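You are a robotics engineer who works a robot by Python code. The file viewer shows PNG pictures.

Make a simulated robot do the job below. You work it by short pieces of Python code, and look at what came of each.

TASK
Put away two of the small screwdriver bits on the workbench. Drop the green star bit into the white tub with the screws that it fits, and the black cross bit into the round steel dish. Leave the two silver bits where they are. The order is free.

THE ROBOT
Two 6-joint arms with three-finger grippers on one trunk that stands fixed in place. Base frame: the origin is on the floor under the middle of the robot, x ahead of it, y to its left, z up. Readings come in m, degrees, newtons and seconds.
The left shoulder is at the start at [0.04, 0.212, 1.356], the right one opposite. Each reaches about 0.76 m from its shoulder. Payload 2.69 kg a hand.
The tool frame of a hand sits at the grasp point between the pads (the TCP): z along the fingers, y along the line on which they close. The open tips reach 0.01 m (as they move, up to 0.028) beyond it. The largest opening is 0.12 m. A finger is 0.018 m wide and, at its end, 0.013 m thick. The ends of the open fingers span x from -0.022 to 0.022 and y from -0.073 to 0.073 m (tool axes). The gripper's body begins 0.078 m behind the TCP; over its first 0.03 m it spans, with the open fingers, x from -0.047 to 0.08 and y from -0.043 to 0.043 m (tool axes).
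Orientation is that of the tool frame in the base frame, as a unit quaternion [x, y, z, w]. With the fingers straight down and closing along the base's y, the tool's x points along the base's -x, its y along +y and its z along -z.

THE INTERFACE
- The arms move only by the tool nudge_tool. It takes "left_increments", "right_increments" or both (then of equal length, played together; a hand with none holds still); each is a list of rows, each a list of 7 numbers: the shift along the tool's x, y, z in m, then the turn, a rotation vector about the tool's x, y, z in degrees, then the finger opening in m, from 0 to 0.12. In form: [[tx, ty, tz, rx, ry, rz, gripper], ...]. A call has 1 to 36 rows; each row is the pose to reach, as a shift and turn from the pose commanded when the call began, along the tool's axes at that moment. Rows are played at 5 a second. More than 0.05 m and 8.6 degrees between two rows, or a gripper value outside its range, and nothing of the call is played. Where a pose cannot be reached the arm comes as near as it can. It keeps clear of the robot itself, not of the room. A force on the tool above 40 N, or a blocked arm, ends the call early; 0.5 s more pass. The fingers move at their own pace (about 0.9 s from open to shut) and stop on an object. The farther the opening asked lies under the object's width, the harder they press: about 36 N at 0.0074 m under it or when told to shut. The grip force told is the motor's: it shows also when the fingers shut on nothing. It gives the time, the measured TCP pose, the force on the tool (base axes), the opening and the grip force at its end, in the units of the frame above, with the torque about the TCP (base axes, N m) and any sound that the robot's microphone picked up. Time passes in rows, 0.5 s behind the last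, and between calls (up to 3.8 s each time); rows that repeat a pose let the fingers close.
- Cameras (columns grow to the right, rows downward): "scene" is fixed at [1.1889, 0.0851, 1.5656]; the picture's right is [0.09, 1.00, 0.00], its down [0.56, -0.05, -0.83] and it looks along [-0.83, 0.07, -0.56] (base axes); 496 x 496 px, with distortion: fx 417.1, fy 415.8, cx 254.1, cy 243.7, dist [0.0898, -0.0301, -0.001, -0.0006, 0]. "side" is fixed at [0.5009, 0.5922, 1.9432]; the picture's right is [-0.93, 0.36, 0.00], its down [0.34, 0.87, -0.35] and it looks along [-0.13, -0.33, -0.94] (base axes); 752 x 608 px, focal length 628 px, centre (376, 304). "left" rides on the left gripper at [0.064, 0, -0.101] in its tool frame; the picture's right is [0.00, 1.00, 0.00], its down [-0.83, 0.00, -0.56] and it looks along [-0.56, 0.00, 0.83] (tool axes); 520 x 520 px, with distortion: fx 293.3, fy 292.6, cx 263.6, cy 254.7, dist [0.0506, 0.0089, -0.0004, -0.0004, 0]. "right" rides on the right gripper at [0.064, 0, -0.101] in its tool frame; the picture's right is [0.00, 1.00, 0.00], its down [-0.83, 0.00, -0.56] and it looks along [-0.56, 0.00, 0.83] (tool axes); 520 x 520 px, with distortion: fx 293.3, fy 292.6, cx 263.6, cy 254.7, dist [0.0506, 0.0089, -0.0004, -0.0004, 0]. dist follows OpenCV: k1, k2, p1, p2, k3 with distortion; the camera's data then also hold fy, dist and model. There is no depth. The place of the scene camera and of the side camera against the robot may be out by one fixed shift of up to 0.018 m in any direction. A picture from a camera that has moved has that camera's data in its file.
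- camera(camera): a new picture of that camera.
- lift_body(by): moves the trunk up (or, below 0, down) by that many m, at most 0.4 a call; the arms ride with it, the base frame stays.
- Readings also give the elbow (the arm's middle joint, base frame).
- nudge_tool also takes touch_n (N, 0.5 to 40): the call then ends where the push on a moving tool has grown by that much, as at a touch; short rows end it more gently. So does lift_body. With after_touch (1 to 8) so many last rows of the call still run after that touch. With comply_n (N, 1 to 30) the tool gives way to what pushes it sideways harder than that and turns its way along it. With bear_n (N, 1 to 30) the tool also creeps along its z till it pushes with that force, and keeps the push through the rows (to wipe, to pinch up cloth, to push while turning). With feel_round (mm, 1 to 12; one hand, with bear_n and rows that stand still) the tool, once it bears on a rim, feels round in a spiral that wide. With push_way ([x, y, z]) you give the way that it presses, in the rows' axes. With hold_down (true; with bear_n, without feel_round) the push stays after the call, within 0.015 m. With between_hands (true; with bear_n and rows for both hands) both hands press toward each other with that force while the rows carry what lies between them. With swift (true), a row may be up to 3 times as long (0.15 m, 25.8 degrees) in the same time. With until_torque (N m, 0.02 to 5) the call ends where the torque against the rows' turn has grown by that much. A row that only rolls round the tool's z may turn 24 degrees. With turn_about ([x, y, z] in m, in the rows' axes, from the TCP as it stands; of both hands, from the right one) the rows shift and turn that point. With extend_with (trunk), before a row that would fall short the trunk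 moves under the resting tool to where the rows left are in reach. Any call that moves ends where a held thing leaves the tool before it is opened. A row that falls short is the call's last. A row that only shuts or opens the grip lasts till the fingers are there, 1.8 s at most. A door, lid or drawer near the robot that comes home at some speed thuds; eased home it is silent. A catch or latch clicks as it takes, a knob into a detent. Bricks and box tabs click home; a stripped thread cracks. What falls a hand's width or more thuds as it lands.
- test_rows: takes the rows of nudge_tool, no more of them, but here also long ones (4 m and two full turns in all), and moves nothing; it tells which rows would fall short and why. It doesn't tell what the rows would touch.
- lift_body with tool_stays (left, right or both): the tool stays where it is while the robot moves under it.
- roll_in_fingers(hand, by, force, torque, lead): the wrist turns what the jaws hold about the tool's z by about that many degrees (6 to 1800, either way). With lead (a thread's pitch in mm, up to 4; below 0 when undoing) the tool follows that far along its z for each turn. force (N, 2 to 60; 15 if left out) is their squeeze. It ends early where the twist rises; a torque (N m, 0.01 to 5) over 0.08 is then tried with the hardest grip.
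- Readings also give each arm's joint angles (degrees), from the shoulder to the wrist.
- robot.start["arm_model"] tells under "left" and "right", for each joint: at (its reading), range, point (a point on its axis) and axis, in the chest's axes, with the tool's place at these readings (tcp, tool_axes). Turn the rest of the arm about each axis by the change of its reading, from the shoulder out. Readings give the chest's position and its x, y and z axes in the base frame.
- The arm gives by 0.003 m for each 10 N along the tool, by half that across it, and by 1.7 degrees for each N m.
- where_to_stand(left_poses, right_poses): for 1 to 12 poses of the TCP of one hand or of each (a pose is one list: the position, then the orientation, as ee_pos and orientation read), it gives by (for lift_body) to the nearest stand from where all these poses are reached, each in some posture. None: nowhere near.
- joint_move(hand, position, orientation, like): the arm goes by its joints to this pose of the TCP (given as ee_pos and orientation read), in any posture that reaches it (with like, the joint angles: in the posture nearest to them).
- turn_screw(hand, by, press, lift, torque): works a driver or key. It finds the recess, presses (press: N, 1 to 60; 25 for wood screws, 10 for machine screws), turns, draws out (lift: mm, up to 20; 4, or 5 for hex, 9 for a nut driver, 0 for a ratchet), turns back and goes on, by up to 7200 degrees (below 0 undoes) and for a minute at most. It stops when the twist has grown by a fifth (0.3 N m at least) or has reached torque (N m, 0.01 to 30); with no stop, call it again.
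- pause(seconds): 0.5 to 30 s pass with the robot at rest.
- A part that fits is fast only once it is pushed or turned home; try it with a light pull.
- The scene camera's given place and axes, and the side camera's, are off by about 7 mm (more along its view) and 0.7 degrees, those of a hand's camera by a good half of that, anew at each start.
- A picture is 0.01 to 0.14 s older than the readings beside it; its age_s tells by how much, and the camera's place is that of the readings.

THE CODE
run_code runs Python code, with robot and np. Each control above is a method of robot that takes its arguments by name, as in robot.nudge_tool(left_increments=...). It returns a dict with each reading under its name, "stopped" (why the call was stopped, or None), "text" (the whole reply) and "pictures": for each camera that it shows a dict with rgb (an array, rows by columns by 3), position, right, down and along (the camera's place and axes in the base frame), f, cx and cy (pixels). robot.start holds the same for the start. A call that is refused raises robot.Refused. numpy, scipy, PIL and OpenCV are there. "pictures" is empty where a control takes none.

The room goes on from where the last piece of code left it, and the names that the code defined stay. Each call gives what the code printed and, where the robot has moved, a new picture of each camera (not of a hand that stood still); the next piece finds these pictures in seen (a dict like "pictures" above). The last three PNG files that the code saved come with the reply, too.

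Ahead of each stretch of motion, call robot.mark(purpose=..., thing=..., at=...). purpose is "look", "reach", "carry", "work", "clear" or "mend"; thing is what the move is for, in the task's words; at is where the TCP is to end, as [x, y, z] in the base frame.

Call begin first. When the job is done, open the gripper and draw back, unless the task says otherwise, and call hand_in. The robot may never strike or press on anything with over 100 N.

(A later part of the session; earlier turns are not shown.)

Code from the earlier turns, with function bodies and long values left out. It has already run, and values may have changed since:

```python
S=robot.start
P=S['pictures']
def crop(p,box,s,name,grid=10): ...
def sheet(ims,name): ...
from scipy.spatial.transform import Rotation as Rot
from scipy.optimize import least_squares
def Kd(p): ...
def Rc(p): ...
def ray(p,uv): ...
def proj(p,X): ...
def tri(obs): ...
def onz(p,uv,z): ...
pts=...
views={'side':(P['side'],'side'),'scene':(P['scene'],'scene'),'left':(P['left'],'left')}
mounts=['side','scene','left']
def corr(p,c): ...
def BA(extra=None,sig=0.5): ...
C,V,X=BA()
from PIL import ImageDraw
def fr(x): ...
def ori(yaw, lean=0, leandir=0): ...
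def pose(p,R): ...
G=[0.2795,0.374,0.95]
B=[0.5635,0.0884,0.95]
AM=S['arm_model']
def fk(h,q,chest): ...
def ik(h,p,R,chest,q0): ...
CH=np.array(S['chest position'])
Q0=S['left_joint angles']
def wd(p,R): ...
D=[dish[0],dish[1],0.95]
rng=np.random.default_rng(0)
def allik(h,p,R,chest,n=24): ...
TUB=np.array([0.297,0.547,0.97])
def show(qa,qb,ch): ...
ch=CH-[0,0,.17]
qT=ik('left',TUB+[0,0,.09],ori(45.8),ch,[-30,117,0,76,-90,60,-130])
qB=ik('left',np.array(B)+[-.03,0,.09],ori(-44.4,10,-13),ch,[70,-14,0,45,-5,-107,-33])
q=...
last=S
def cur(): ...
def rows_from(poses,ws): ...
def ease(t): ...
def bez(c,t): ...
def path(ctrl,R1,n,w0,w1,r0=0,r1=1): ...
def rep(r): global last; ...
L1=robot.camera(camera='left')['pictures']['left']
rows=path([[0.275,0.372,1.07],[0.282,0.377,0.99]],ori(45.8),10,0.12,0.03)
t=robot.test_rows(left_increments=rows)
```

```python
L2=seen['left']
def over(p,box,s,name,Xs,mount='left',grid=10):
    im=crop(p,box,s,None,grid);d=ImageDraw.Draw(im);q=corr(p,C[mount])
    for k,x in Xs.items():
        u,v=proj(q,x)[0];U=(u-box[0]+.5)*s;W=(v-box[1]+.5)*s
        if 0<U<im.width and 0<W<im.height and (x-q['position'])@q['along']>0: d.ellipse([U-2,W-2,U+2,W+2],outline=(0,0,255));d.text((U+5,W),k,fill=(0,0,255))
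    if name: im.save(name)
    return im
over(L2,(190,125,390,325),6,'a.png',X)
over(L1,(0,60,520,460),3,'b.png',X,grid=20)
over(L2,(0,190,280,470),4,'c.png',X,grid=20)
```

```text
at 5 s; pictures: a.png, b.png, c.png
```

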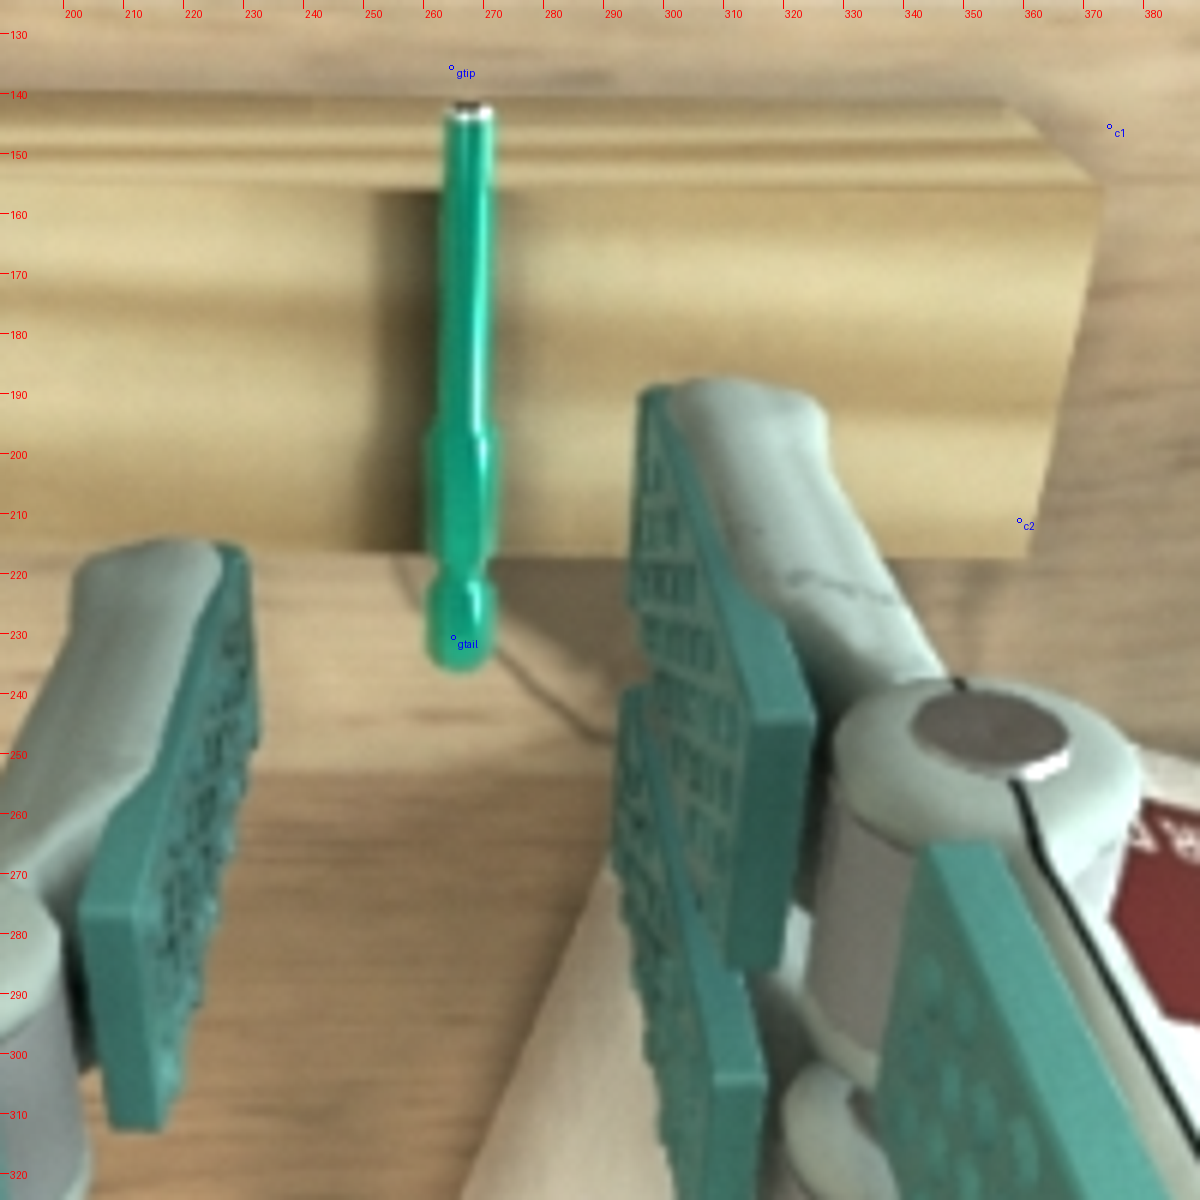

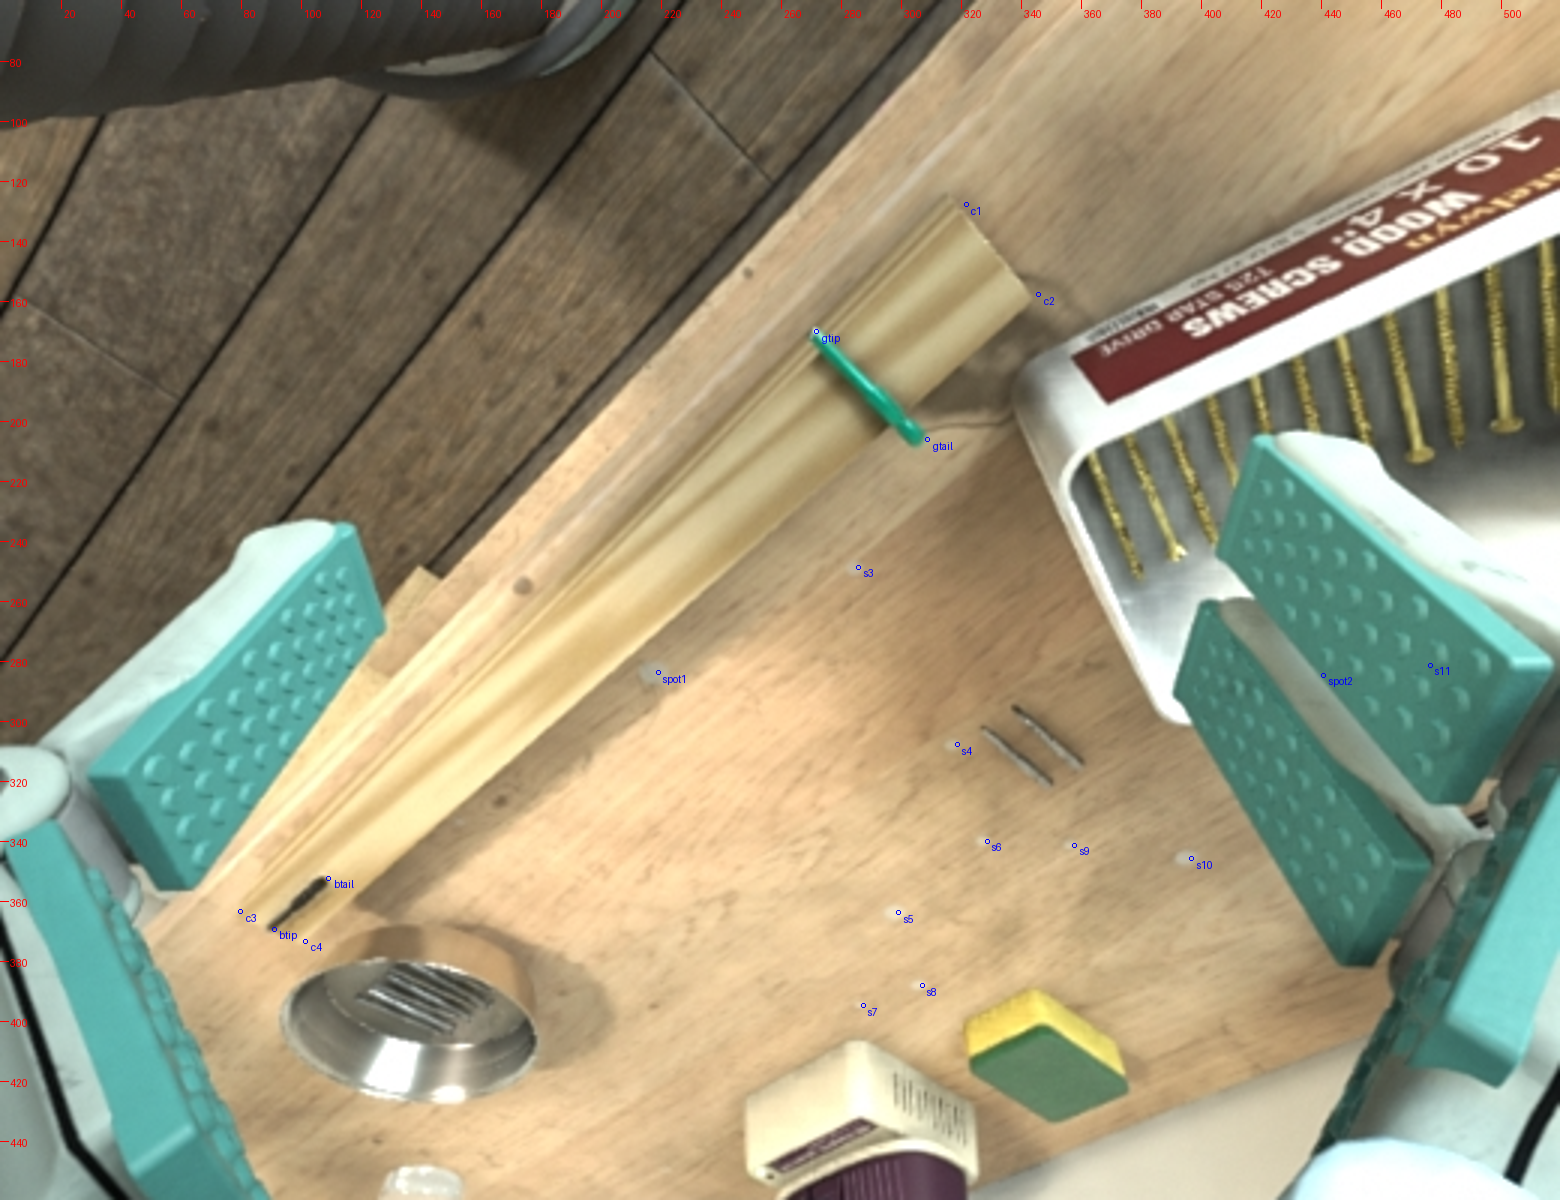

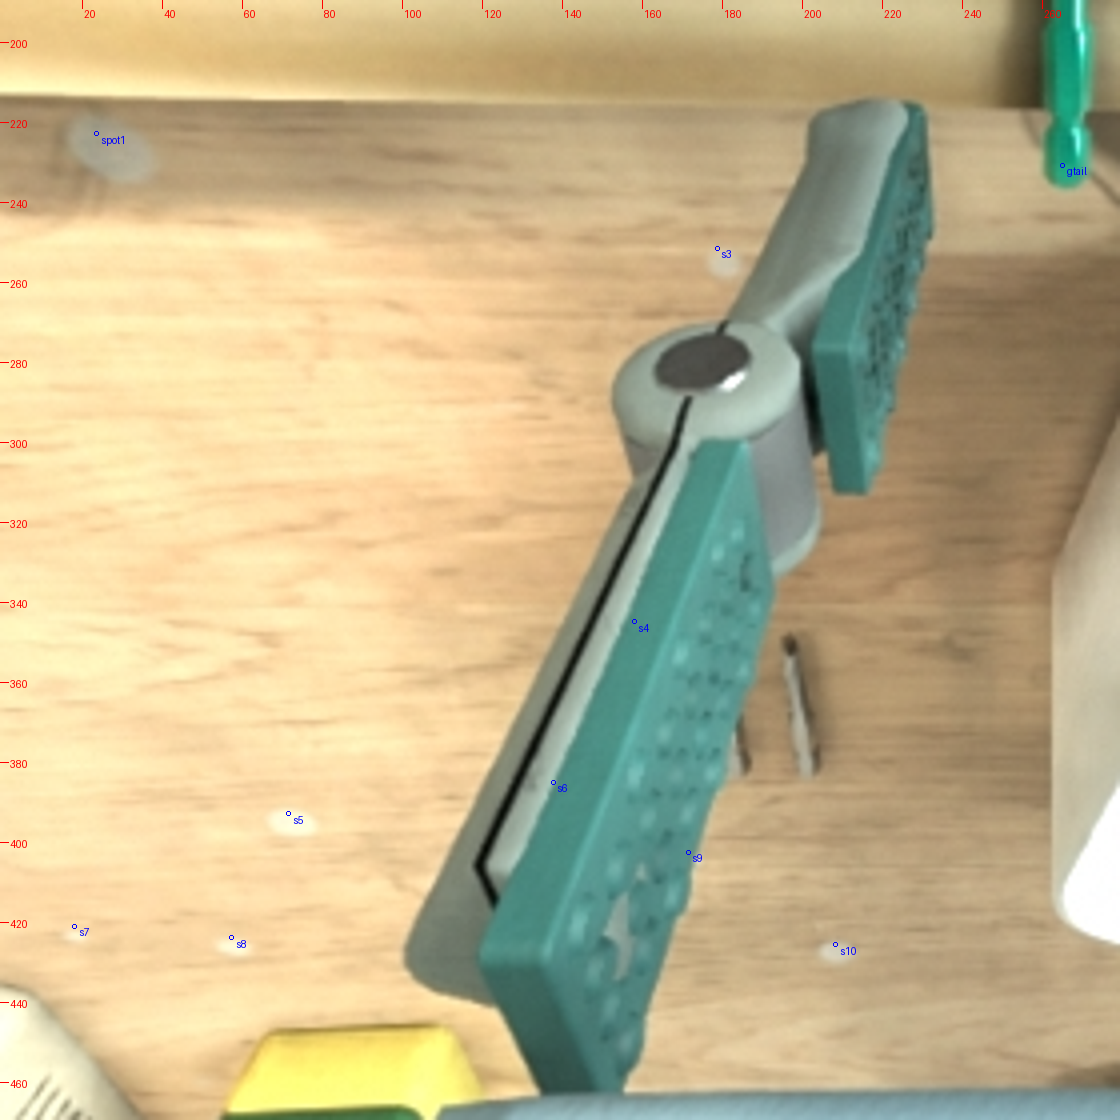

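```python
views['L1']=(L1,'left');views['L2']=(L2,'left')
for k,uv in dict(gtip=(267.5,142.2),gtail=(266,234),c1=(373.7,155.7),c2=(360.7,217.5),spot1=(27.25,227),s3=(180.25,255),s5=(72.5,395),s7=(18.75,423),s8=(57.75,425.75),s10=(208.5,427.5)).items(): pts[k]['L2']=uv
for k,uv in dict(gtip=(270.8,170.8),gtail=(306.5,206.5),c2=(343.2,157.8),spot1=(217.8,283.8),s3=(284.8,249.2),s4=(317.2,307.8),s5=(297.8,363.8),s6=(327.5,340.2),s8=(305.8,388.2),s9=(356.5,341.5),s10=(394.8,345.5),btip=(89.8,369.2),btail=(107.8,352.8)).items(): pts[k]['L1']=uv
C,V,X=BA()
p,R=cur()
for k in ('gtip','gtail','c1','c2'): print(k,R.inv().apply(X[k]-p))
def ony(q,uv,y,p,R):
    o,v=ray(q,uv);o=R.inv().apply(o-p);v=R.inv().apply(v);return o+v*(y-o[1])/v[1]
def ontz(q,uv,z,p,R):
    o,v=ray(q,uv);o=R.inv().apply(o-p);v=R.inv().apply(v);return o+v*(z-o[2])/v[2]
p0=np.array(S['left_ee_pos']);Rs=Rot.from_quat(S['left_orientation'])
for uv,y in [((117.5,234.5),-.06),((128,268),-.06),((417,205),.06),((405,245),.06),((400.5,259.5),.06),((390.5,291),.06)]: print(ony(V['left'],uv,y,p0,Rs),ontz(V['left'],uv,.01,p0,Rs))
for uv in [(230.5,215.5),(232.7,248),(296,189),(294,225),(292.7,239.5),(291.3,268)]: print(ontz(V['L2'],uv,.028,p,R))
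for uv in [(260.3,205),(272.3,205),(266.5,196),(266,219),(263,175),(271.5,175)]: print('bit',R.inv().apply(onz(V['L2'],uv,X['gtail'][2])-p))
```

```text
cost 55.46383662434609 187 table 0.8876093968262917 batten 0.9247037578365239 [0.0029 0.003 ]
side [-0.0007 -0.0076 -0.0057] [ 0.1015 -0.0004  0.2185]
scene [ 0.0082 -0.0153  0.0106] [ 0.4803  0.0393 -0.5158]
left [ 0.0049 -0.0037 -0.0018] [ 0.1949 -0.468  -0.3865]
gtip [0.2548 0.3567 0.9297] [0.0006 0.0006 0.0032] {'side': (0.9, 0.3), 'scene': (0.3, -0.0), 'left': (-0.8, -0.1), 'L2': (-0.4, 0.4), 'L1': (0.0, -0.7)}
gtail [0.2943 0.3963 0.9277] [0.0006 0.0007 0.003 ] {'side': (-0.3, -0.1), 'scene': (-0.6, 0.2), 'left': (-0.7, -0.5), 'L2': (-0.2, 0.5), 'L1': (0.6, -0.6)}
btip [0.5773 0.0735 0.9286] [0.002  0.0019 0.003 ] {'side': (0.5, 0.1), 'scene': (-0.2, 0.2), 'left': (-0.4, 0.2), 'L1': (0.3, 0.1)}
btail [0.5378 0.1122 0.9284] [0.0018 0.0018 0.003 ] {'side': (-0.3, 0.2), 'scene': (0.0, -0.3), 'left': (-0.5, -0.1), 'L1': (0.3, -0.1)}
c1 [0.2187 0.4033 0.9246] [0.0005 0.0006 0.003 ] {'side': (0.2, -0.5), 'scene': (-0.3, 0.3), 'left': (0.6, 2.0), 'L2': (0.5, -0.5)}
c2 [0.2449 0.4295 0.9248] [0.0005 0.0006 0.003 ] {'side': (-0.3, 0.3), 'scene': (0.1, -0.1), 'left': (-1.1, -0.4), 'L2': (-0.2, -0.5), 'L1': (1.3, 0.5)}
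c3 [0.5681 0.0575 0.9247] [0.002  0.0019 0.003 ] {'side': (0.1, -0.1), 'scene': (0.5, 0.3), 'left': (-0.4, 0.0)}
c4 [0.5938 0.0831 0.9247] [0.002 0.002 0.003] {'side': (-0.6, 0.3), 'scene': (-0.2, -0.4), 'left': (0.1, -0.6)}
spot1 [0.4361 0.282  0.8875] [0.001  0.0011 0.0029] {'side': (0.1, 0.1), 'scene': (0.5, -0.2), 'left': (-0.4, -0.3), 'L2': (-0.4, 0.0), 'L1': (0.5, -0.1)}
spot2 [0.4361 0.6016 0.8876] [0.0013 0.0013 0.0029] {'side': (0.3, 0.0), 'scene': (0.2, 0.2), 'left': (-0.3, 0.0)}
s3 [0.3749 0.3774 0.8876] [0.0008 0.0009 0.0029] {'side': (-0.0, 0.1), 'left': (-0.4, -0.1), 'L2': (-0.1, 0.3), 'L1': (0.1, -0.4)}
s4 [0.4836 0.4321 0.8876] [0.0011 0.0013 0.0029] {'side': (0.0, -0.2), 'left': (-0.3, -0.0), 'scene': (-0.2, 0.1), 'L1': (0.5, 0.2)}
s5 [0.6216 0.4103 0.8877] [0.0014 0.0018 0.0029] {'side': (-0.0, -0.0), 'left': (-0.5, -0.1), 'scene': (-0.1, 0.1), 'L2': (0.1, -0.2), 'L1': (0.4, 0.4)}
s6 [0.5574 0.4561 0.8876] [0.0013 0.0016 0.0029] {'side': (0.0, 0.1), 'left': (-0.5, -0.0), 'scene': (-0.1, -0.1), 'L1': (0.3, 0.1)}
s7 [0.7179 0.3928 0.8878] [0.0017 0.0022 0.0029] {'side': (-0.2, -0.0), 'left': (-0.6, 0.3), 'scene': (0.1, 0.0), 'L2': (0.4, -0.4)}
s8 [0.6951 0.4297 0.8877] [0.0017 0.0021 0.0029] {'side': (-0.2, -0.2), 'left': (-0.5, -0.0), 'scene': (-0.0, 0.1), 'L2': (0.4, -0.3), 'L1': (0.3, 0.4)}
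s9 [0.5597 0.5048 0.8876] [0.0014 0.0016 0.0029] {'side': (0.1, -0.0), 'left': (-0.5, -0.0), 'L1': (0.4, 0.2)}
s10 [0.5694 0.5708 0.8875] [0.0015 0.0017 0.0029] {'side': (0.0, -0.3), 'left': (-0.8, -0.0), 'scene': (-0.1, 0.1), 'L2': (0.2, -0.2), 'L1': (0.9, 0.7)}
s11 [0.4297 0.647  0.8876] [0.0015 0.0014 0.0029] {'side': (-0.1, 0.0), 'scene': (0.1, -0.3)}
gtip [0.0325 0.005  0.0602]
gtail [-0.0235  0.0043  0.0622]
c1 [0.0243 0.0634 0.0657]
c2 [-0.0128  0.0628  0.0655]
[ 0.0048 -0.06    0.0146] [ 0.0074 -0.0573  0.01  ]
[-0.0133 -0.06    0.0143] [-0.0102 -0.0575  0.01  ]
[0.0249 0.06   0.0005] [0.0207 0.0651 0.01  ]
[0.0082 0.06   0.0002] [0.0021 0.0654 0.01  ]
[0.0013 0.06   0.0002] [-0.0054  0.0654  0.01  ]
[-0.0156  0.06    0.0004] [-0.0237  0.0652  0.01  ]
[ 0.0064 -0.0125  0.028 ]
[-0.0121 -0.0126  0.028 ]
[0.0198 0.0182 0.028 ]
[0.0014 0.0183 0.028 ]
[-0.0069  0.0181  0.028 ]
[-0.0248  0.0183  0.028 ]
bit [-0.0033  0.001   0.0622]
bit [-0.0033  0.0082  0.0623]
bit [0.0024 0.0047 0.0622]
bit [-0.0125  0.0044  0.0622]
bit [0.0149 0.0027 0.0622]
bit [0.0148 0.0075 0.0622]
at 5 s; pictures: none, as the robot has not moved
```

```python
toolpts=[((117.5,234.5),(.009,-.06,.01)),((128,268),(-.009,-.06,.01)),((417,205),(.022,.06,.01)),((405,245),(.004,.06,.01)),((400.5,259.5),(-.004,.06,.01)),((390.5,291),(-.022,.06,.01)),
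((230.5,215.5),(.009,-.0149,.028)),((232.7,248),(-.009,-.0149,.028)),((296,189),(.022,.0149,.028)),((294,225),(.004,.0149,.028)),((292.7,239.5),(-.004,.0149,.028)),((291.3,268),(-.022,.0149,.028))]
def intool(pic,p,R):
    q=dict(pic);q['position']=R.inv().apply(pic['position']-p)
    for a in('right','down','along'): q[a]=R.inv().apply(pic[a])
    return q
TC=intool(P['left'],p0,Rs);T2=intool(L2,p,R);print(TC['position'],T2['position'],TC['along'],T2['along'],TC['right'],T2['right'])
def BA(sig=0.5,quiet=()):
    names=list(pts);hv=[v for v in views if views[v][1]=='left'];o=20+6*len(hv)
    X0=np.array([tri([(views[c][0],uv) for c,uv in pts[k].items()])[0] for k in names])
    def un(x):
        C={m:x[6*i:6*i+6] for i,m in enumerate(mounts)}
        V={v:corr(p,C[m]+(x[20+6*hv.index(v):26+6*hv.index(v)] if v in hv else 0)) for v,(p,m) in views.items()}
        return C,V,dict(zip(names,x[o:].reshape(-1,3)))
    def f(x):
        C,V,X=un(x);r=[]
        for v in V:
            ks=[k for k in names if v in pts[k]]
            if ks: r+=list(((proj(V[v],np.array([X[k] for k in ks]))-np.array([pts[k][v] for k in ks]))/sig).ravel())
        for k in names:
            if k[0]=='s': r.append((X[k][2]-x[18])/0.0003)
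            if k[0]=='c': r.append((X[k][2]-x[19])/0.0003)
        for m in mounts:
            sp,sr=(0.003,0.35) if m=='left' else (0.011,0.6)
            r+=list(C[m][:3]/sp)+list(np.degrees(C[m][3:])/sr)
        e=x[20:o].reshape(-1,6);r+=list((e[:,:3]/0.0007).ravel())+list((np.degrees(e[:,3:])/0.15).ravel())
        r+=list(((proj(corr(TC,C['left']),np.array([t[1] for t in toolpts]))-np.array([t[0] for t in toolpts]))/1.5).ravel())
        if ZB is not None: r.append((x[19]-ZB)/0.0007)
        return np.array(r)
    s=least_squares(f,np.r_[np.zeros(18),0.88,0.92,np.zeros(6*len(hv)),X0.ravel()])
    C,V,X=un(s.x);sd=np.sqrt(np.diag(np.linalg.inv(s.jac.T@s.jac)))
    print('cost',s.cost,len(s.fun),'table',s.x[18],'batten',s.x[19],sd[18:20])
    for m in mounts: print(m,C[m][:3],np.degrees(C[m][3:]))
    for i,k in enumerate(names):
        if k[0]!='s': print(k,X[k],sd[o+3*i:o+3+3*i],{v:tuple(np.round(proj(V[v],X[k])[0]-uv,1).tolist()) for v,uv in pts[k].items()})
    return C,V,X
ZB=None
C,V,X=BA()
TCc=corr(TC,C['left']);print(np.round(proj(TCc,np.array([t[1] for t in toolpts]))-np.array([t[0] for t in toolpts]),1).tolist())
zz=p[2]-X['gtail'][2]
for uv in [(267.5,142.2),(266,234),(260.3,205),(272.3,205),(266.5,196),(266,219)]: print('bit',ontz(TCc,uv,zz,np.zeros(3),Rot.identity()))
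```

```text
[ 0.0652  0.0007 -0.0999] [ 0.0647  0.0004 -0.1007] [-0.5531 -0.0009  0.8331] [-0.5554 -0.0047  0.8316] [-0.0059  1.     -0.0029] [-0.0053  1.      0.002 ]
cost 34.837094161386084 229 table 0.8815101295883548 batten 0.9183712902150213 [0.0016 0.0016]
side [-0.0054 -0.0063 -0.0108] [0.1596 0.0213 0.1908]
scene [ 0.0036 -0.0116  0.0002] [ 0.3172  0.059  -0.6215]
left [ 0.0004 -0.0051  0.0002] [ 0.1699 -0.2213 -0.3127]
gtip [0.257  0.3541 0.9226] [0.0007 0.0007 0.0019] {'side': (0.6, 0.3), 'scene': (0.2, 0.2), 'left': (-0.5, -0.1), 'L2': (-0.0, 0.4), 'L1': (-0.5, -0.3)}
gtail [0.297  0.3944 0.9215] [0.0009 0.0008 0.0017] {'side': (-0.5, -0.1), 'scene': (-0.6, 0.2), 'left': (-0.2, -0.4), 'L2': (0.1, 0.3), 'L1': (0.1, -0.2)}
btip [0.5826 0.0682 0.9218] [0.0022 0.0018 0.0018] {'side': (0.6, 0.1), 'scene': (-0.2, 0.4), 'left': (-0.1, 0.3), 'L1': (0.0, 0.2)}
btail [0.5428 0.1073 0.9217] [0.002  0.0016 0.0017] {'side': (-0.2, 0.2), 'scene': (-0.0, -0.2), 'left': (-0.2, -0.0), 'L1': (0.1, -0.1)}
c1 [0.22   0.4014 0.9183] [0.0007 0.0008 0.0016] {'side': (0.2, -0.7), 'scene': (-0.4, 0.1), 'left': (1.1, 1.6), 'L2': (0.2, -0.5)}
c2 [0.2467 0.4282 0.9185] [0.0007 0.0009 0.0016] {'side': (-0.2, 0.3), 'scene': (0.2, -0.2), 'left': (-0.3, -0.7), 'L2': (-0.3, -0.6), 'L1': (0.9, 0.7)}
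c3 [0.5733 0.052  0.9183] [0.0022 0.0018 0.0016] {'side': (0.2, -0.3), 'scene': (0.4, 0.2), 'left': (-0.2, 0.2)}
c4 [0.5993 0.0779 0.9184] [0.0023 0.0018 0.0016] {'side': (-0.5, 0.1), 'scene': (-0.3, -0.4), 'left': (0.3, -0.5)}
[[-0.6, -0.3], [0.3, 1.3], [0.2, -0.6], [-0.3, -0.8], [-0.7, 0.3], [-0.4, 0.3], [0.2, -0.1], [0.4, -0.1], [-0.0, -0.4], [-0.3, -0.2], [0.2, -0.2], [-0.2, 0.7]]
bit [0.0326 0.0026 0.0684]
bit [-0.0237  0.0018  0.0684]
bit [-0.0035 -0.0017  0.0684]
bit [-0.0036  0.0056  0.0684]
bit [0.0022 0.0021 0.0684]
bit [-0.013   0.0018  0.0684]
at 5 s; pictures: none, as the robot has not moved
```

```python
p,R=cur()
g=p+R.apply([-0.005,0.002,0.0684]);Rg=ori(45.1)
print(g)
robot.mark(purpose='reach',thing='green star bit',at=[float(g[0]),float(g[1]),0.946])
zs=[0.985,0.980,0.975,0.970,0.965,0.960,0.956,0.953,0.951]+list(np.arange(0.950,0.9405,-0.001))
rv=(Rg*R.inv()).as_rotvec();ps=[]
for i,z in enumerate(zs):
    u=min(1,(i+1)/5);ps.append((np.r_[p[:2]+(g[:2]-p[:2])*u,z],Rot.from_rotvec(rv*u)*R))
r=rep(robot.nudge_tool(left_increments=rows_from(ps,[0.03]*len(ps)),touch_n=2.5))
L3=robot.camera(camera='left')['pictures']['left']
crop(L3,(180,130,360,310),5,'a.png')
```

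```text
[0.2831 0.3815 0.9215]
{'stopped': "stopped in row 15 (left hand): the force on the tool changed by as much as was asked; the commanded pose now lies on the row's line, as far along as the tool got", 'time': 8.2, 'left_ee_pos': [0.284, 0.3827, 0.9468], 'left_orientation': [-0.384, 0.923, -0.001, 0.002], 'left_ft_force': [-0.2, 0.4, 0.5], 'left_ft_torque': [0.02, 0.02, -0.01], 'left_width': 0.0297, 'left_finger_force': 0.0, 'left_joint angles': [-25.4, 109.7, 0.0, 124.5, -89.5, 58.1, -96.0], 'left_elbow': [0.1102, 0.4846, 1.2912], "left joints allow a turn about the tool's z of": [70.0, -270.0], 'chest position': [-0.0006, -0.0005, 1.2152]}
   > left joints allow a turn about the tool's z of: [70.0, -270.0]
   > stopped in row 15 (left hand): the force on the tool changed by as much as was asked; the commanded pose now lies on the row's line, as far along as the tool got
at 8 s; pictures: scene, left, side, a.png
```

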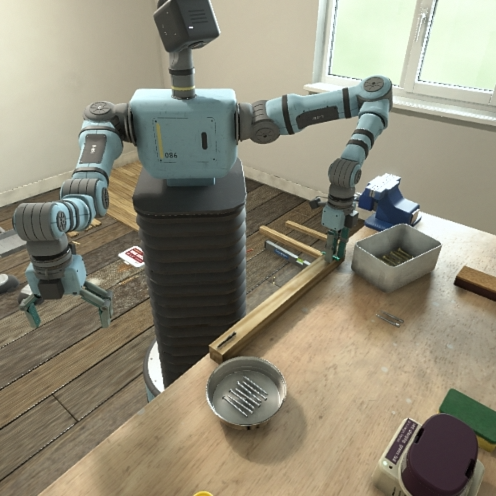

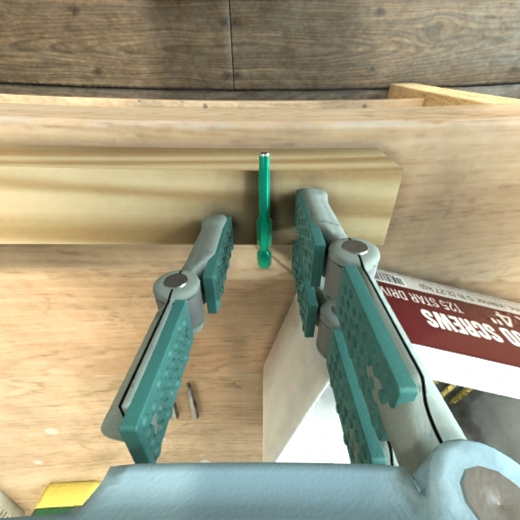

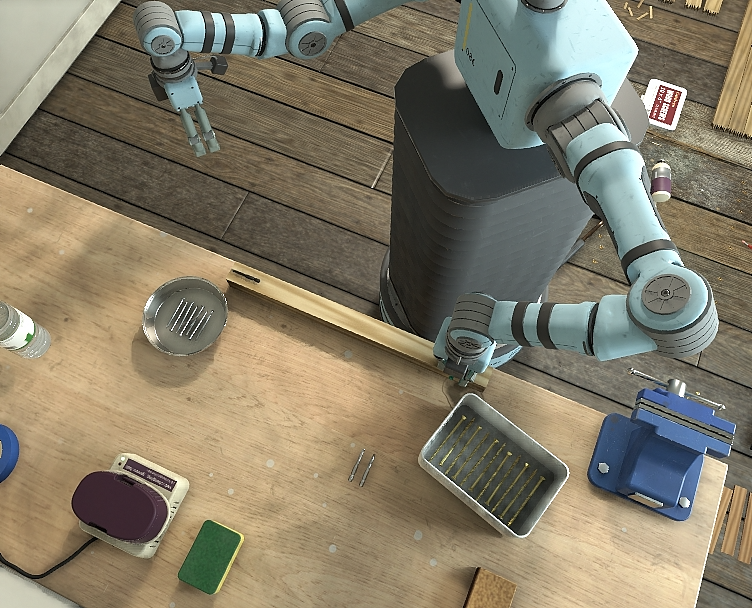

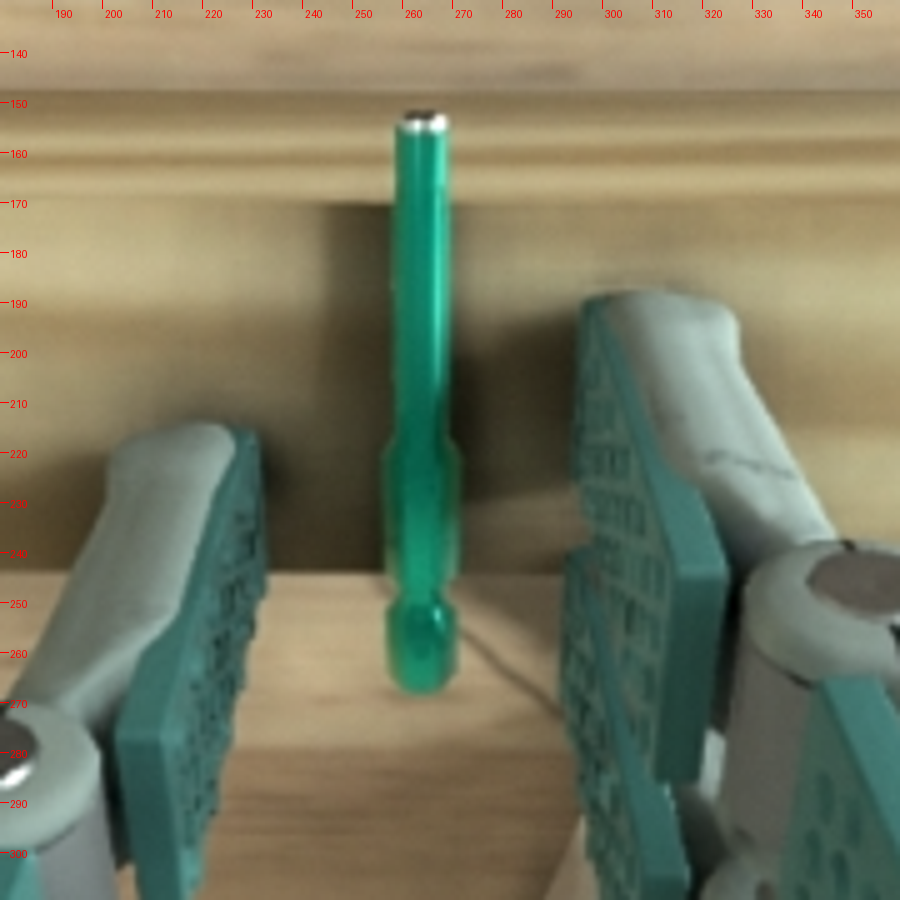

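```python
r=rep(robot.nudge_tool(left_increments=[[0,0,0,0,0,0,0.014],[0,0,0,0,0,0,0.001]]))
L4=robot.camera(camera='left')['pictures']['left']
crop(L4,(180,130,360,310),5,'a.png')
ch=np.array(last['chest position'])
# plan the carry
def trace(ps,q=None):
    q=last['left_joint angles'] if q is None else q
    for p_,R_ in ps:
        q,e=ik('left',p_,R_,ch,q);print(p_,q,e)
def poses_of(rows):
    p0,R0_=cur();return [(p0+R0_.apply(r_[:3]),R0_*Rot.from_rotvec(r_[3:6],degrees=True)) for r_ in rows]
p,R=cur()
TD=np.array([0.308,0.530,0.962])
rows=path([[p[0],p[1],1.03],[p[0],p[1],1.09],[TD[0],TD[1],1.07],[TD[0],TD[1],1.02],TD],ori(45,4,90),18,0.001,0.001,0.25,0.8)
trace(poses_of(rows));print(robot.test_rows(left_increments=rows)['text'])
```

```text
{'stopped': None, 'time': 9.2, 'left_ee_pos': [0.2826, 0.3824, 0.945], 'left_orientation': [-0.384, 0.923, -0.001, 0.001], 'left_ft_force': [-0.1, 0.1, -0.5], 'left_mean force': [0.03, 0.0, 0.39], 'left_ft_torque': [-0.02, -0.01, -0.02], 'left_width': 0.0064, 'left_finger_force': 36.0, 'left_joint angles': [-25.1, 109.2, 0.0, 124.5, -89.8, 58.6, -96.1], 'left_elbow': [0.1049, 0.4893, 1.2893], "left joints allow a turn about the tool's z of": [70.0, -270.0], 'chest position': [-0.0006, -0.0003, 1.2152]}
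   > left joints allow a turn about the tool's z of: [70.0, -270.0]
[0.2826 0.3824 0.9488] [-24.3 108.7   0.  124.5 -89.6  59.5 -96.4] 0.0
[0.2826 0.3825 0.9593] [-20.9 107.3   0.  124.9 -88.5  63.  -97.1] 0.0
[0.2827 0.3829 0.9749] [-16.1 105.6   0.  125.2 -86.8  67.8 -98.1] 0.0
[0.283  0.3848 0.9937] [-10.6 104.    0.  125.  -84.6  73.1 -99.3] 0.0
[0.2839 0.3897 1.0132] [  -5.2  102.7    0.   123.9  -82.3   78.4 -101.1] 0.0
[0.2855 0.3992 1.031 ] [  -0.6  101.6    0.   121.8  -80.6   83.4 -103.5] 0.0
[0.288  0.414  1.0448] [   3.3  100.     0.   118.5  -80.2   88.3 -106.8] 0.0
[0.2914 0.4337 1.0531] [   6.5   97.6    0.   114.4  -81.4   93.1 -110.8] 0.0
[0.2953 0.4562 1.0549] [   9.1   94.5    0.   109.6  -84.4   97.5 -115.4] 0.0
[0.2992 0.4787 1.0505] [  12.    90.     0.   104.9  -89.2  102.2 -120.1] 0.1
[0.3026 0.4984 1.0409] [   9.8   90.     0.   100.8  -91.   100.2 -124.5] 0.3
[0.3051 0.5132 1.0275] [   6.9   90.     0.    97.7  -92.5   97.3 -127.7] 0.3
[0.3067 0.5227 1.0122] [   3.6   90.     0.    95.8  -93.4   94.  -129.4] 0.1
[0.3076 0.5276 0.9969] [   3.    87.6    0.    94.7  -96.1   93.5 -130.5] 0.0
[0.3079 0.5295 0.9829] [   2.3   85.6    0.    94.2  -98.2   92.9 -131. ] 0.0
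[0.308  0.5299 0.9718] [   1.7   84.     0.    93.9  -99.9   92.4 -131.3] 0.0
[0.308  0.53   0.9646] [   1.5   82.9    0.    93.7 -101.    92.2 -131.5] 0.0
[0.308 0.53  0.962] [   1.4   82.4    0.    93.6 -101.5   92.1 -131.6] 0.0
every row is in reach
at 9 s; pictures: scene, left, side, a.png
```

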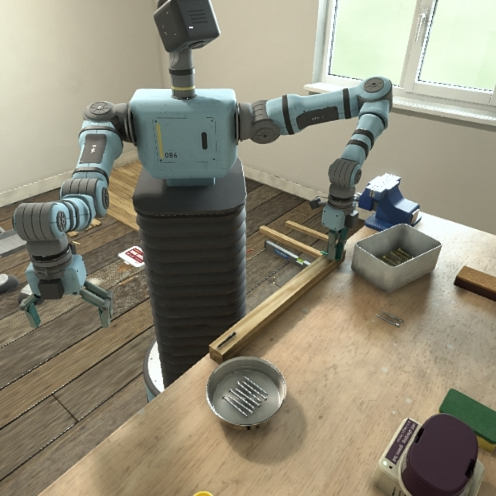

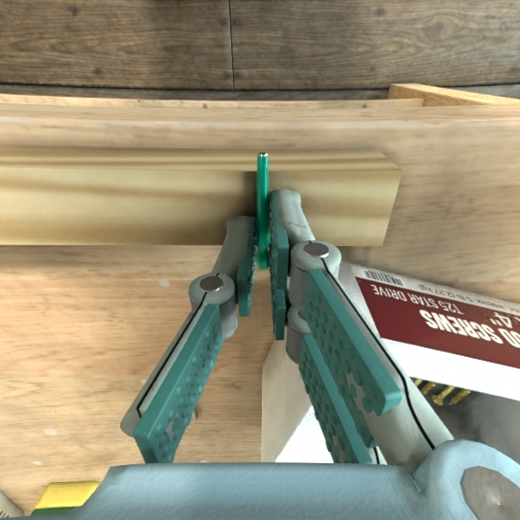

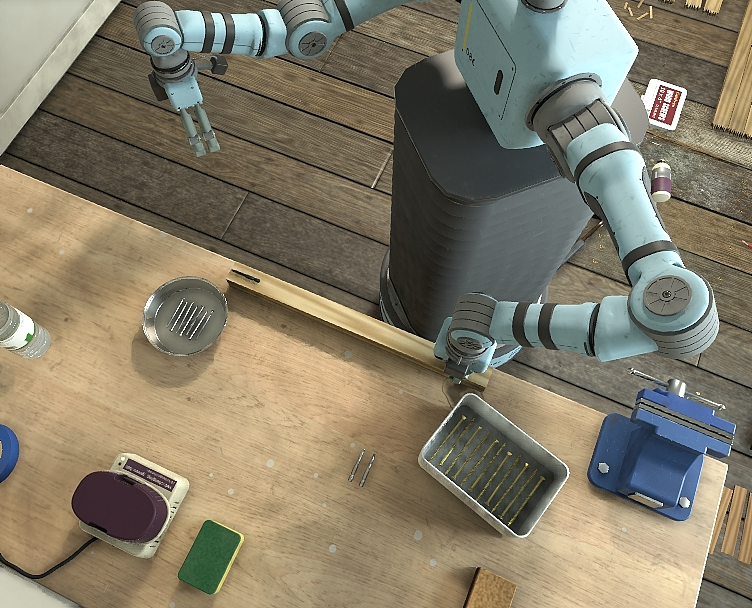

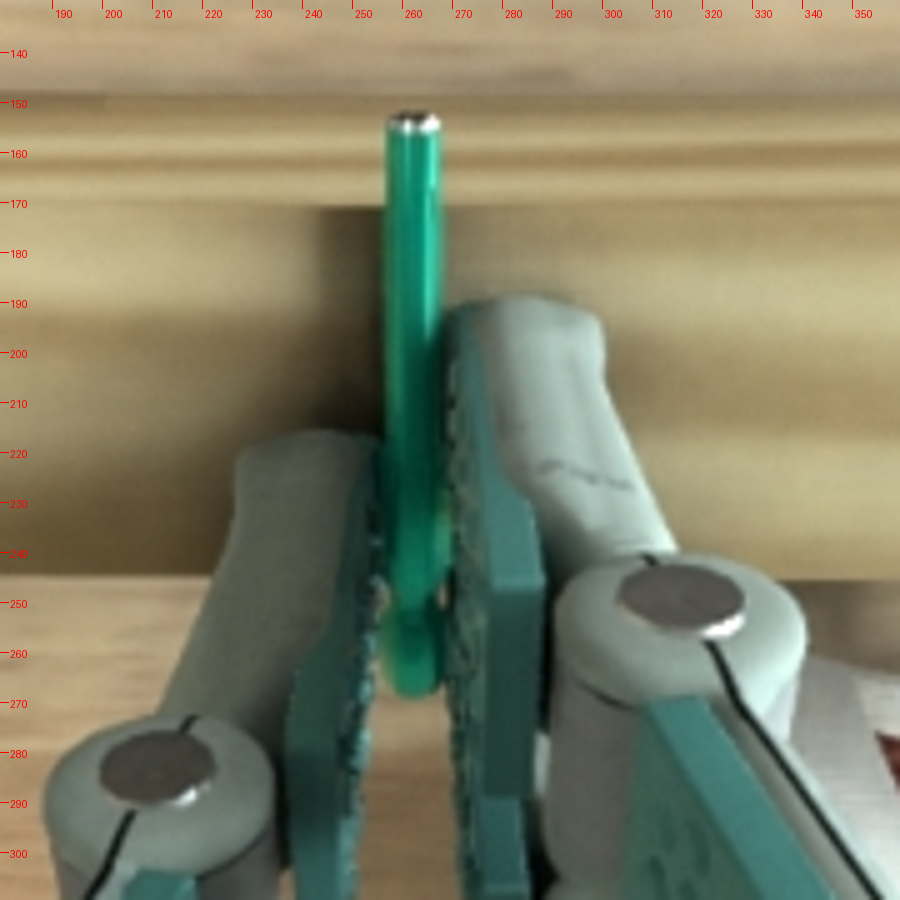

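```python
p,R=cur()
TD=np.array([0.308,0.530,0.943])
rows=path([[p[0],p[1],1.03],[p[0],p[1],1.075],[TD[0],TD[1],1.06],[TD[0],TD[1],1.02],TD],ori(45,7,90),18,0.001,0.001,0.2,0.75)
trace(poses_of(rows));t=robot.test_rows(left_increments=rows)['text'];print(t)
if t.startswith('every'):
    robot.mark(purpose='carry',thing='green star bit',at=TD.tolist())
    r=rep(robot.nudge_tool(left_increments=rows))
```

```text
[0.2826 0.3824 0.9488] [-24.3 108.7   0.  124.5 -89.6  59.5 -96.4] 0.0
[0.2826 0.3825 0.9591] [-21.  107.3   0.  124.9 -88.5  62.9 -97.1] 0.0
[0.2827 0.3829 0.9742] [-16.3 105.7   0.  125.1 -86.9  67.6 -98. ] 0.0
[0.283  0.3848 0.9919] [-11.1 104.1   0.  125.  -84.9  72.7 -99.2] 0.0
[0.2839 0.3897 1.0099] [  -6.4  103.4    0.   124.2  -82.8   77.3 -100.7] 0.0
[0.2855 0.3992 1.0259] [  -2.5  102.7    0.   122.4  -81.4   81.5 -102.8] 0.0
[0.288  0.414  1.0381] [   0.9  101.3    0.   119.6  -81.4   86.1 -105.6] 0.0
[0.2914 0.4337 1.0452] [   3.8   98.9    0.   115.9  -83.    90.8 -109.3] 0.0
[0.2953 0.4562 1.0465] [   6.3   95.6    0.   111.7  -86.2   95.2 -113.6] 0.0
[0.2992 0.4787 1.0421] [  10.1   90.     0.   107.4  -91.8  101.1 -118.2] 0.0
[0.3026 0.4984 1.0326] [   7.9   90.     0.   103.5  -93.9   99.1 -122.2] 0.5
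[0.3051 0.5132 1.0191] [   4.9   90.     0.   100.6  -95.6   96.1 -125. ] 0.5
[0.3067 0.5227 1.003 ] [   1.4   90.     0.    98.7  -96.7   92.5 -126.5] 0.3
[0.3076 0.5276 0.9859] [   0.9   87.1    0.    97.5  -99.7   92.1 -127.8] 0.0
[0.3079 0.5295 0.9695] [   1.    83.8    0.    96.7 -103.    92.5 -128.6] 0.0
[0.308  0.5299 0.9558] [   0.8   81.3    0.    96.2 -105.5   92.4 -129.1] 0.0
[0.308  0.53   0.9464] [   0.7   79.6    0.    95.8 -107.2   92.4 -129.5] 0.0
[0.308 0.53  0.943] [   0.6   79.     0.    95.7 -107.9   92.4 -129.7] 0.0
every row is in reach
{'stopped': None, 'time': 13.2, 'left_ee_pos': [0.3093, 0.531, 0.943], 'left_orientation': [-0.381, 0.923, 0.053, 0.022], 'left_ft_force': [-0.2, 0.7, -0.8], 'left_ft_torque': [0.02, -0.01, 0.0], 'left_width': 0.0064, 'left_finger_force': 35.3, 'left_joint angles': [-22.8, 100.8, 0.0, 95.6, -88.7, 67.0, -126.3], 'left_elbow': [0.0851, 0.5007, 1.2531], "left joints allow a turn about the tool's z of": [40.0, -290.0], 'chest position': [-0.0004, -0.0004, 1.2154]}
   > left joints allow a turn about the tool's z of: [40.0, -290.0]
at 13 s; pictures: scene, left, side
```

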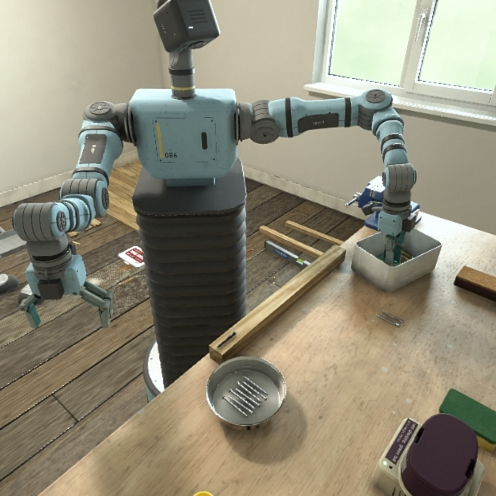

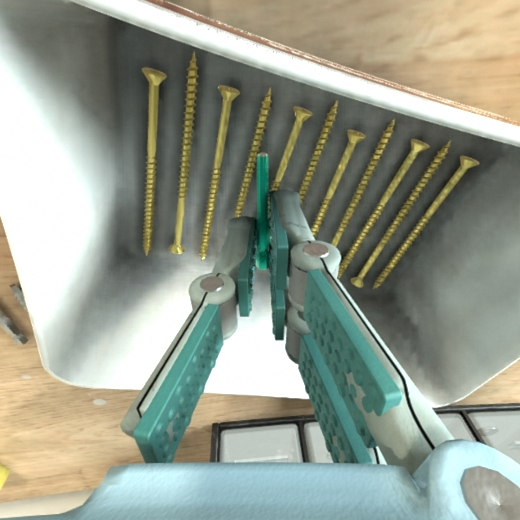

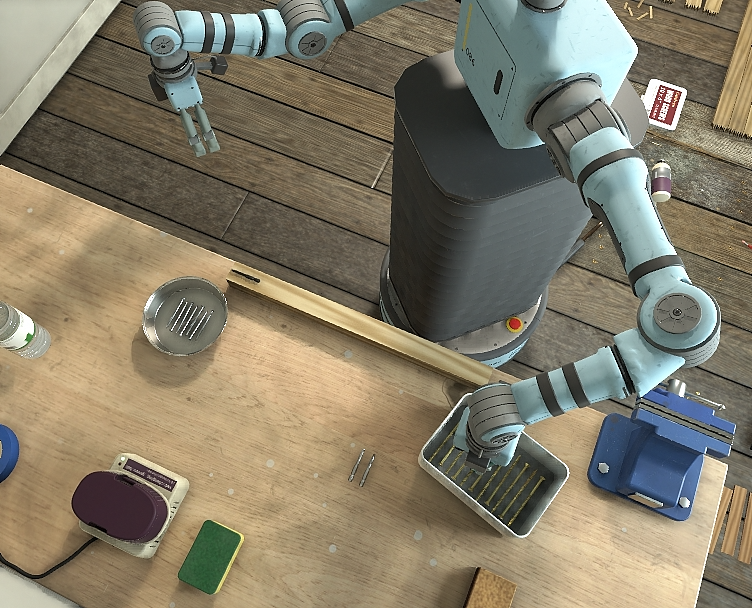

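```python
def dev(qa,qb):
    pa=fk('left',qa,ch)[0];pb=fk('left',qb,ch)[0];d=pb-pa;m=0;zm=9;L=0;pp=pa
    for t in np.linspace(0,1,21):
        p,R=fk('left',np.array(qa)*(1-t)+np.array(qb)*t,ch)
        u=np.clip((p-pa)@d/(d@d),0,1);m=max(m,np.linalg.norm(p-pa-u*d));zm=min(zm,p[2]);L+=np.linalg.norm(p-pp);pp=p
    return round(m,3),round(zm,3),round(L,3),round(np.linalg.norm(d),3)
qn=last['left_joint angles']
for pa,la,da in [([.308,.52,1.06],0,0),([.34,.50,1.07],20,-30),([.40,.46,1.09],40,-35),([.42,.36,1.09],45,-50),([.44,.28,1.09],55,-45)]:
    qa=ik('left',np.array(pa),ori(45,la,da),ch,qn)
    print(pa,la,qa)
    for pb,lb,db in [([.56,.09,1.03],15,-13),([.57,.09,1.06],30,-13),([.57,.09,1.08],45,-35)]:
        qb=ik('left',np.array(pb),ori(-44.4,lb,db),ch,[60,-10,0,60,0,-90,-33])
        print('     ',pb,lb,qb,dev(qa[0],qb[0]))
```

```text
[0.308, 0.52, 1.06] 0 (array([  -1.5,  103.1,    0. ,   91. ,  -76.9,   88.3, -134. ]), 0.0)
      [0.56, 0.09, 1.03] 15 (array([  63.3,  -15.1,    0. ,   65.4,   -7.3, -114.3,  -35.6]), 0.0) (np.float64(0.291), np.float64(1.007), np.float64(0.976), np.float64(0.499))
      [0.57, 0.09, 1.06] 30 (array([  56.8,  -16.1,    0. ,   83.3,   -8.4, -110.6,  -38.3]), 0.0) (np.float64(0.27), np.float64(1.048), np.float64(0.907), np.float64(0.503))
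      [0.57, 0.09, 1.08] 45 (array([  51.3,   -6.1,    0. ,   94.1,   18.6, -104.9,  -29.5]), 0.0) (np.float64(0.259), np.float64(1.051), np.float64(0.908), np.float64(0.504))
[0.34, 0.5, 1.07] 20 (array([  14.7,   90. ,    0. ,   87.9,  -79.7,   90.7, -136. ]), 14.9)
      [0.56, 0.09, 1.03] 15 (array([  63.3,  -15.1,    0. ,   65.4,   -7.3, -114.3,  -35.6]), 0.0) (np.float64(0.293), np.float64(1.022), np.float64(0.947), np.float64(0.464))
      [0.57, 0.09, 1.06] 30 (array([  56.8,  -16.1,    0. ,   83.3,   -8.4, -110.6,  -38.3]), 0.0) (np.float64(0.276), np.float64(1.058), np.float64(0.884), np.float64(0.467))
      [0.57, 0.09, 1.08] 45 (array([  51.3,   -6.1,    0. ,   94.1,   18.6, -104.9,  -29.5]), 0.0) (np.float64(0.268), np.float64(1.073), np.float64(0.89), np.float64(0.467))
[0.4, 0.46, 1.09] 40 (array([  10.6,   90. ,    0. ,   86.9,  -65.2,   71.5, -140.6]), 11.5)
      [0.56, 0.09, 1.03] 15 (array([  63.3,  -15.1,    0. ,   65.4,   -7.3, -114.3,  -35.6]), 0.0) (np.float64(0.237), np.float64(1.013), np.float64(0.871), np.float64(0.406))
      [0.57, 0.09, 1.06] 30 (array([  56.8,  -16.1,    0. ,   83.3,   -8.4, -110.6,  -38.3]), 0.0) (np.float64(0.228), np.float64(1.053), np.float64(0.788), np.float64(0.407))
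      [0.57, 0.09, 1.08] 45 (array([  51.3,   -6.1,    0. ,   94.1,   18.6, -104.9,  -29.5]), 0.0) (np.float64(0.225), np.float64(1.073), np.float64(0.784), np.float64(0.406))
[0.42, 0.36, 1.09] 45 (array([ -12.1,  108.3,    0. ,   99.2,  -33.5,   45.7, -147.1]), 0.0)
      [0.56, 0.09, 1.03] 15 (array([  63.3,  -15.1,    0. ,   65.4,   -7.3, -114.3,  -35.6]), 0.0) (np.float64(0.276), np.float64(0.98), np.float64(0.961), np.float64(0.31))
      [0.57, 0.09, 1.06] 30 (array([  56.8,  -16.1,    0. ,   83.3,   -8.4, -110.6,  -38.3]), 0.0) (np.float64(0.238), np.float64(1.023), np.float64(0.828), np.float64(0.31))
      [0.57, 0.09, 1.08] 45 (array([  51.3,   -6.1,    0. ,   94.1,   18.6, -104.9,  -29.5]), 0.0) (np.float64(0.219), np.float64(1.045), np.float64(0.774), np.float64(0.309))
[0.44, 0.28, 1.09] 55 (array([ -20.1,  115.8,    0. ,  114.9,  -10.2,   17.5, -165.1]), 0.0)
      [0.56, 0.09, 1.03] 15 (array([  63.3,  -15.1,    0. ,   65.4,   -7.3, -114.3,  -35.6]), 0.0) (np.float64(0.333), np.float64(0.968), np.float64(1.018), np.float64(0.232))
      [0.57, 0.09, 1.06] 30 (array([  56.8,  -16.1,    0. ,   83.3,   -8.4, -110.6,  -38.3]), 0.0) (np.float64(0.284), np.float64(1.01), np.float64(0.875), np.float64(0.232))
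      [0.57, 0.09, 1.08] 45 (array([  51.3,   -6.1,    0. ,   94.1,   18.6, -104.9,  -29.5]), 0.0) (np.float64(0.25), np.float64(1.033), np.float64(0.781), np.float64(0.23))
at 13 s; pictures: none, as the robot has not moved
```

```python
p,R=cur()
UP=np.array([0.325,0.50,1.07])
rows=[[0,0,0,0,0,0,0.026]]+path([[p[0],p[1]-0.004,1.02],UP],ori(45,0,0),8,0.026,0.03)
t=robot.test_rows(left_increments=rows)['text'];print(t)
if t.startswith('every'):
    robot.mark(purpose='clear',thing='green star bit',at=UP.tolist())
    r=rep(robot.nudge_tool(left_increments=rows))
for uv,z in [((640,392),1.0),((735,425),1.0),((630,371),.95),((680,385),.95)]: print('vice',onz(V['side'],uv,z))
```

```text
every row is in reach
{'stopped': None, 'time': 15.8, 'left_ee_pos': [0.3258, 0.4984, 1.0699], 'left_orientation': [-0.383, 0.924, 0.005, -0.001], 'left_ft_force': [-0.5, 0.1, -0.6], 'left_ft_torque': [0.02, -0.04, 0.04], 'left_width': 0.0289, 'left_finger_force': 0.0, 'left_joint angles': [-11.0, 114.4, 0.0, 92.0, -66.4, 78.5, -133.1], 'left_elbow': [0.0866, 0.4788, 1.3286], "left joints allow a turn about the tool's z of": [40.0, -300.0], 'chest position': [-0.0005, -0.0006, 1.2154]}
   > left joints allow a turn about the tool's z of: [40.0, -300.0]
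vice [0.0478 0.5335 1.    ]
vice [-0.0611  0.6301  1.    ]
vice [0.0217 0.4939 0.95  ]
vice [-0.0428  0.544   0.95  ]
at 16 s; pictures: scene, left, side
```

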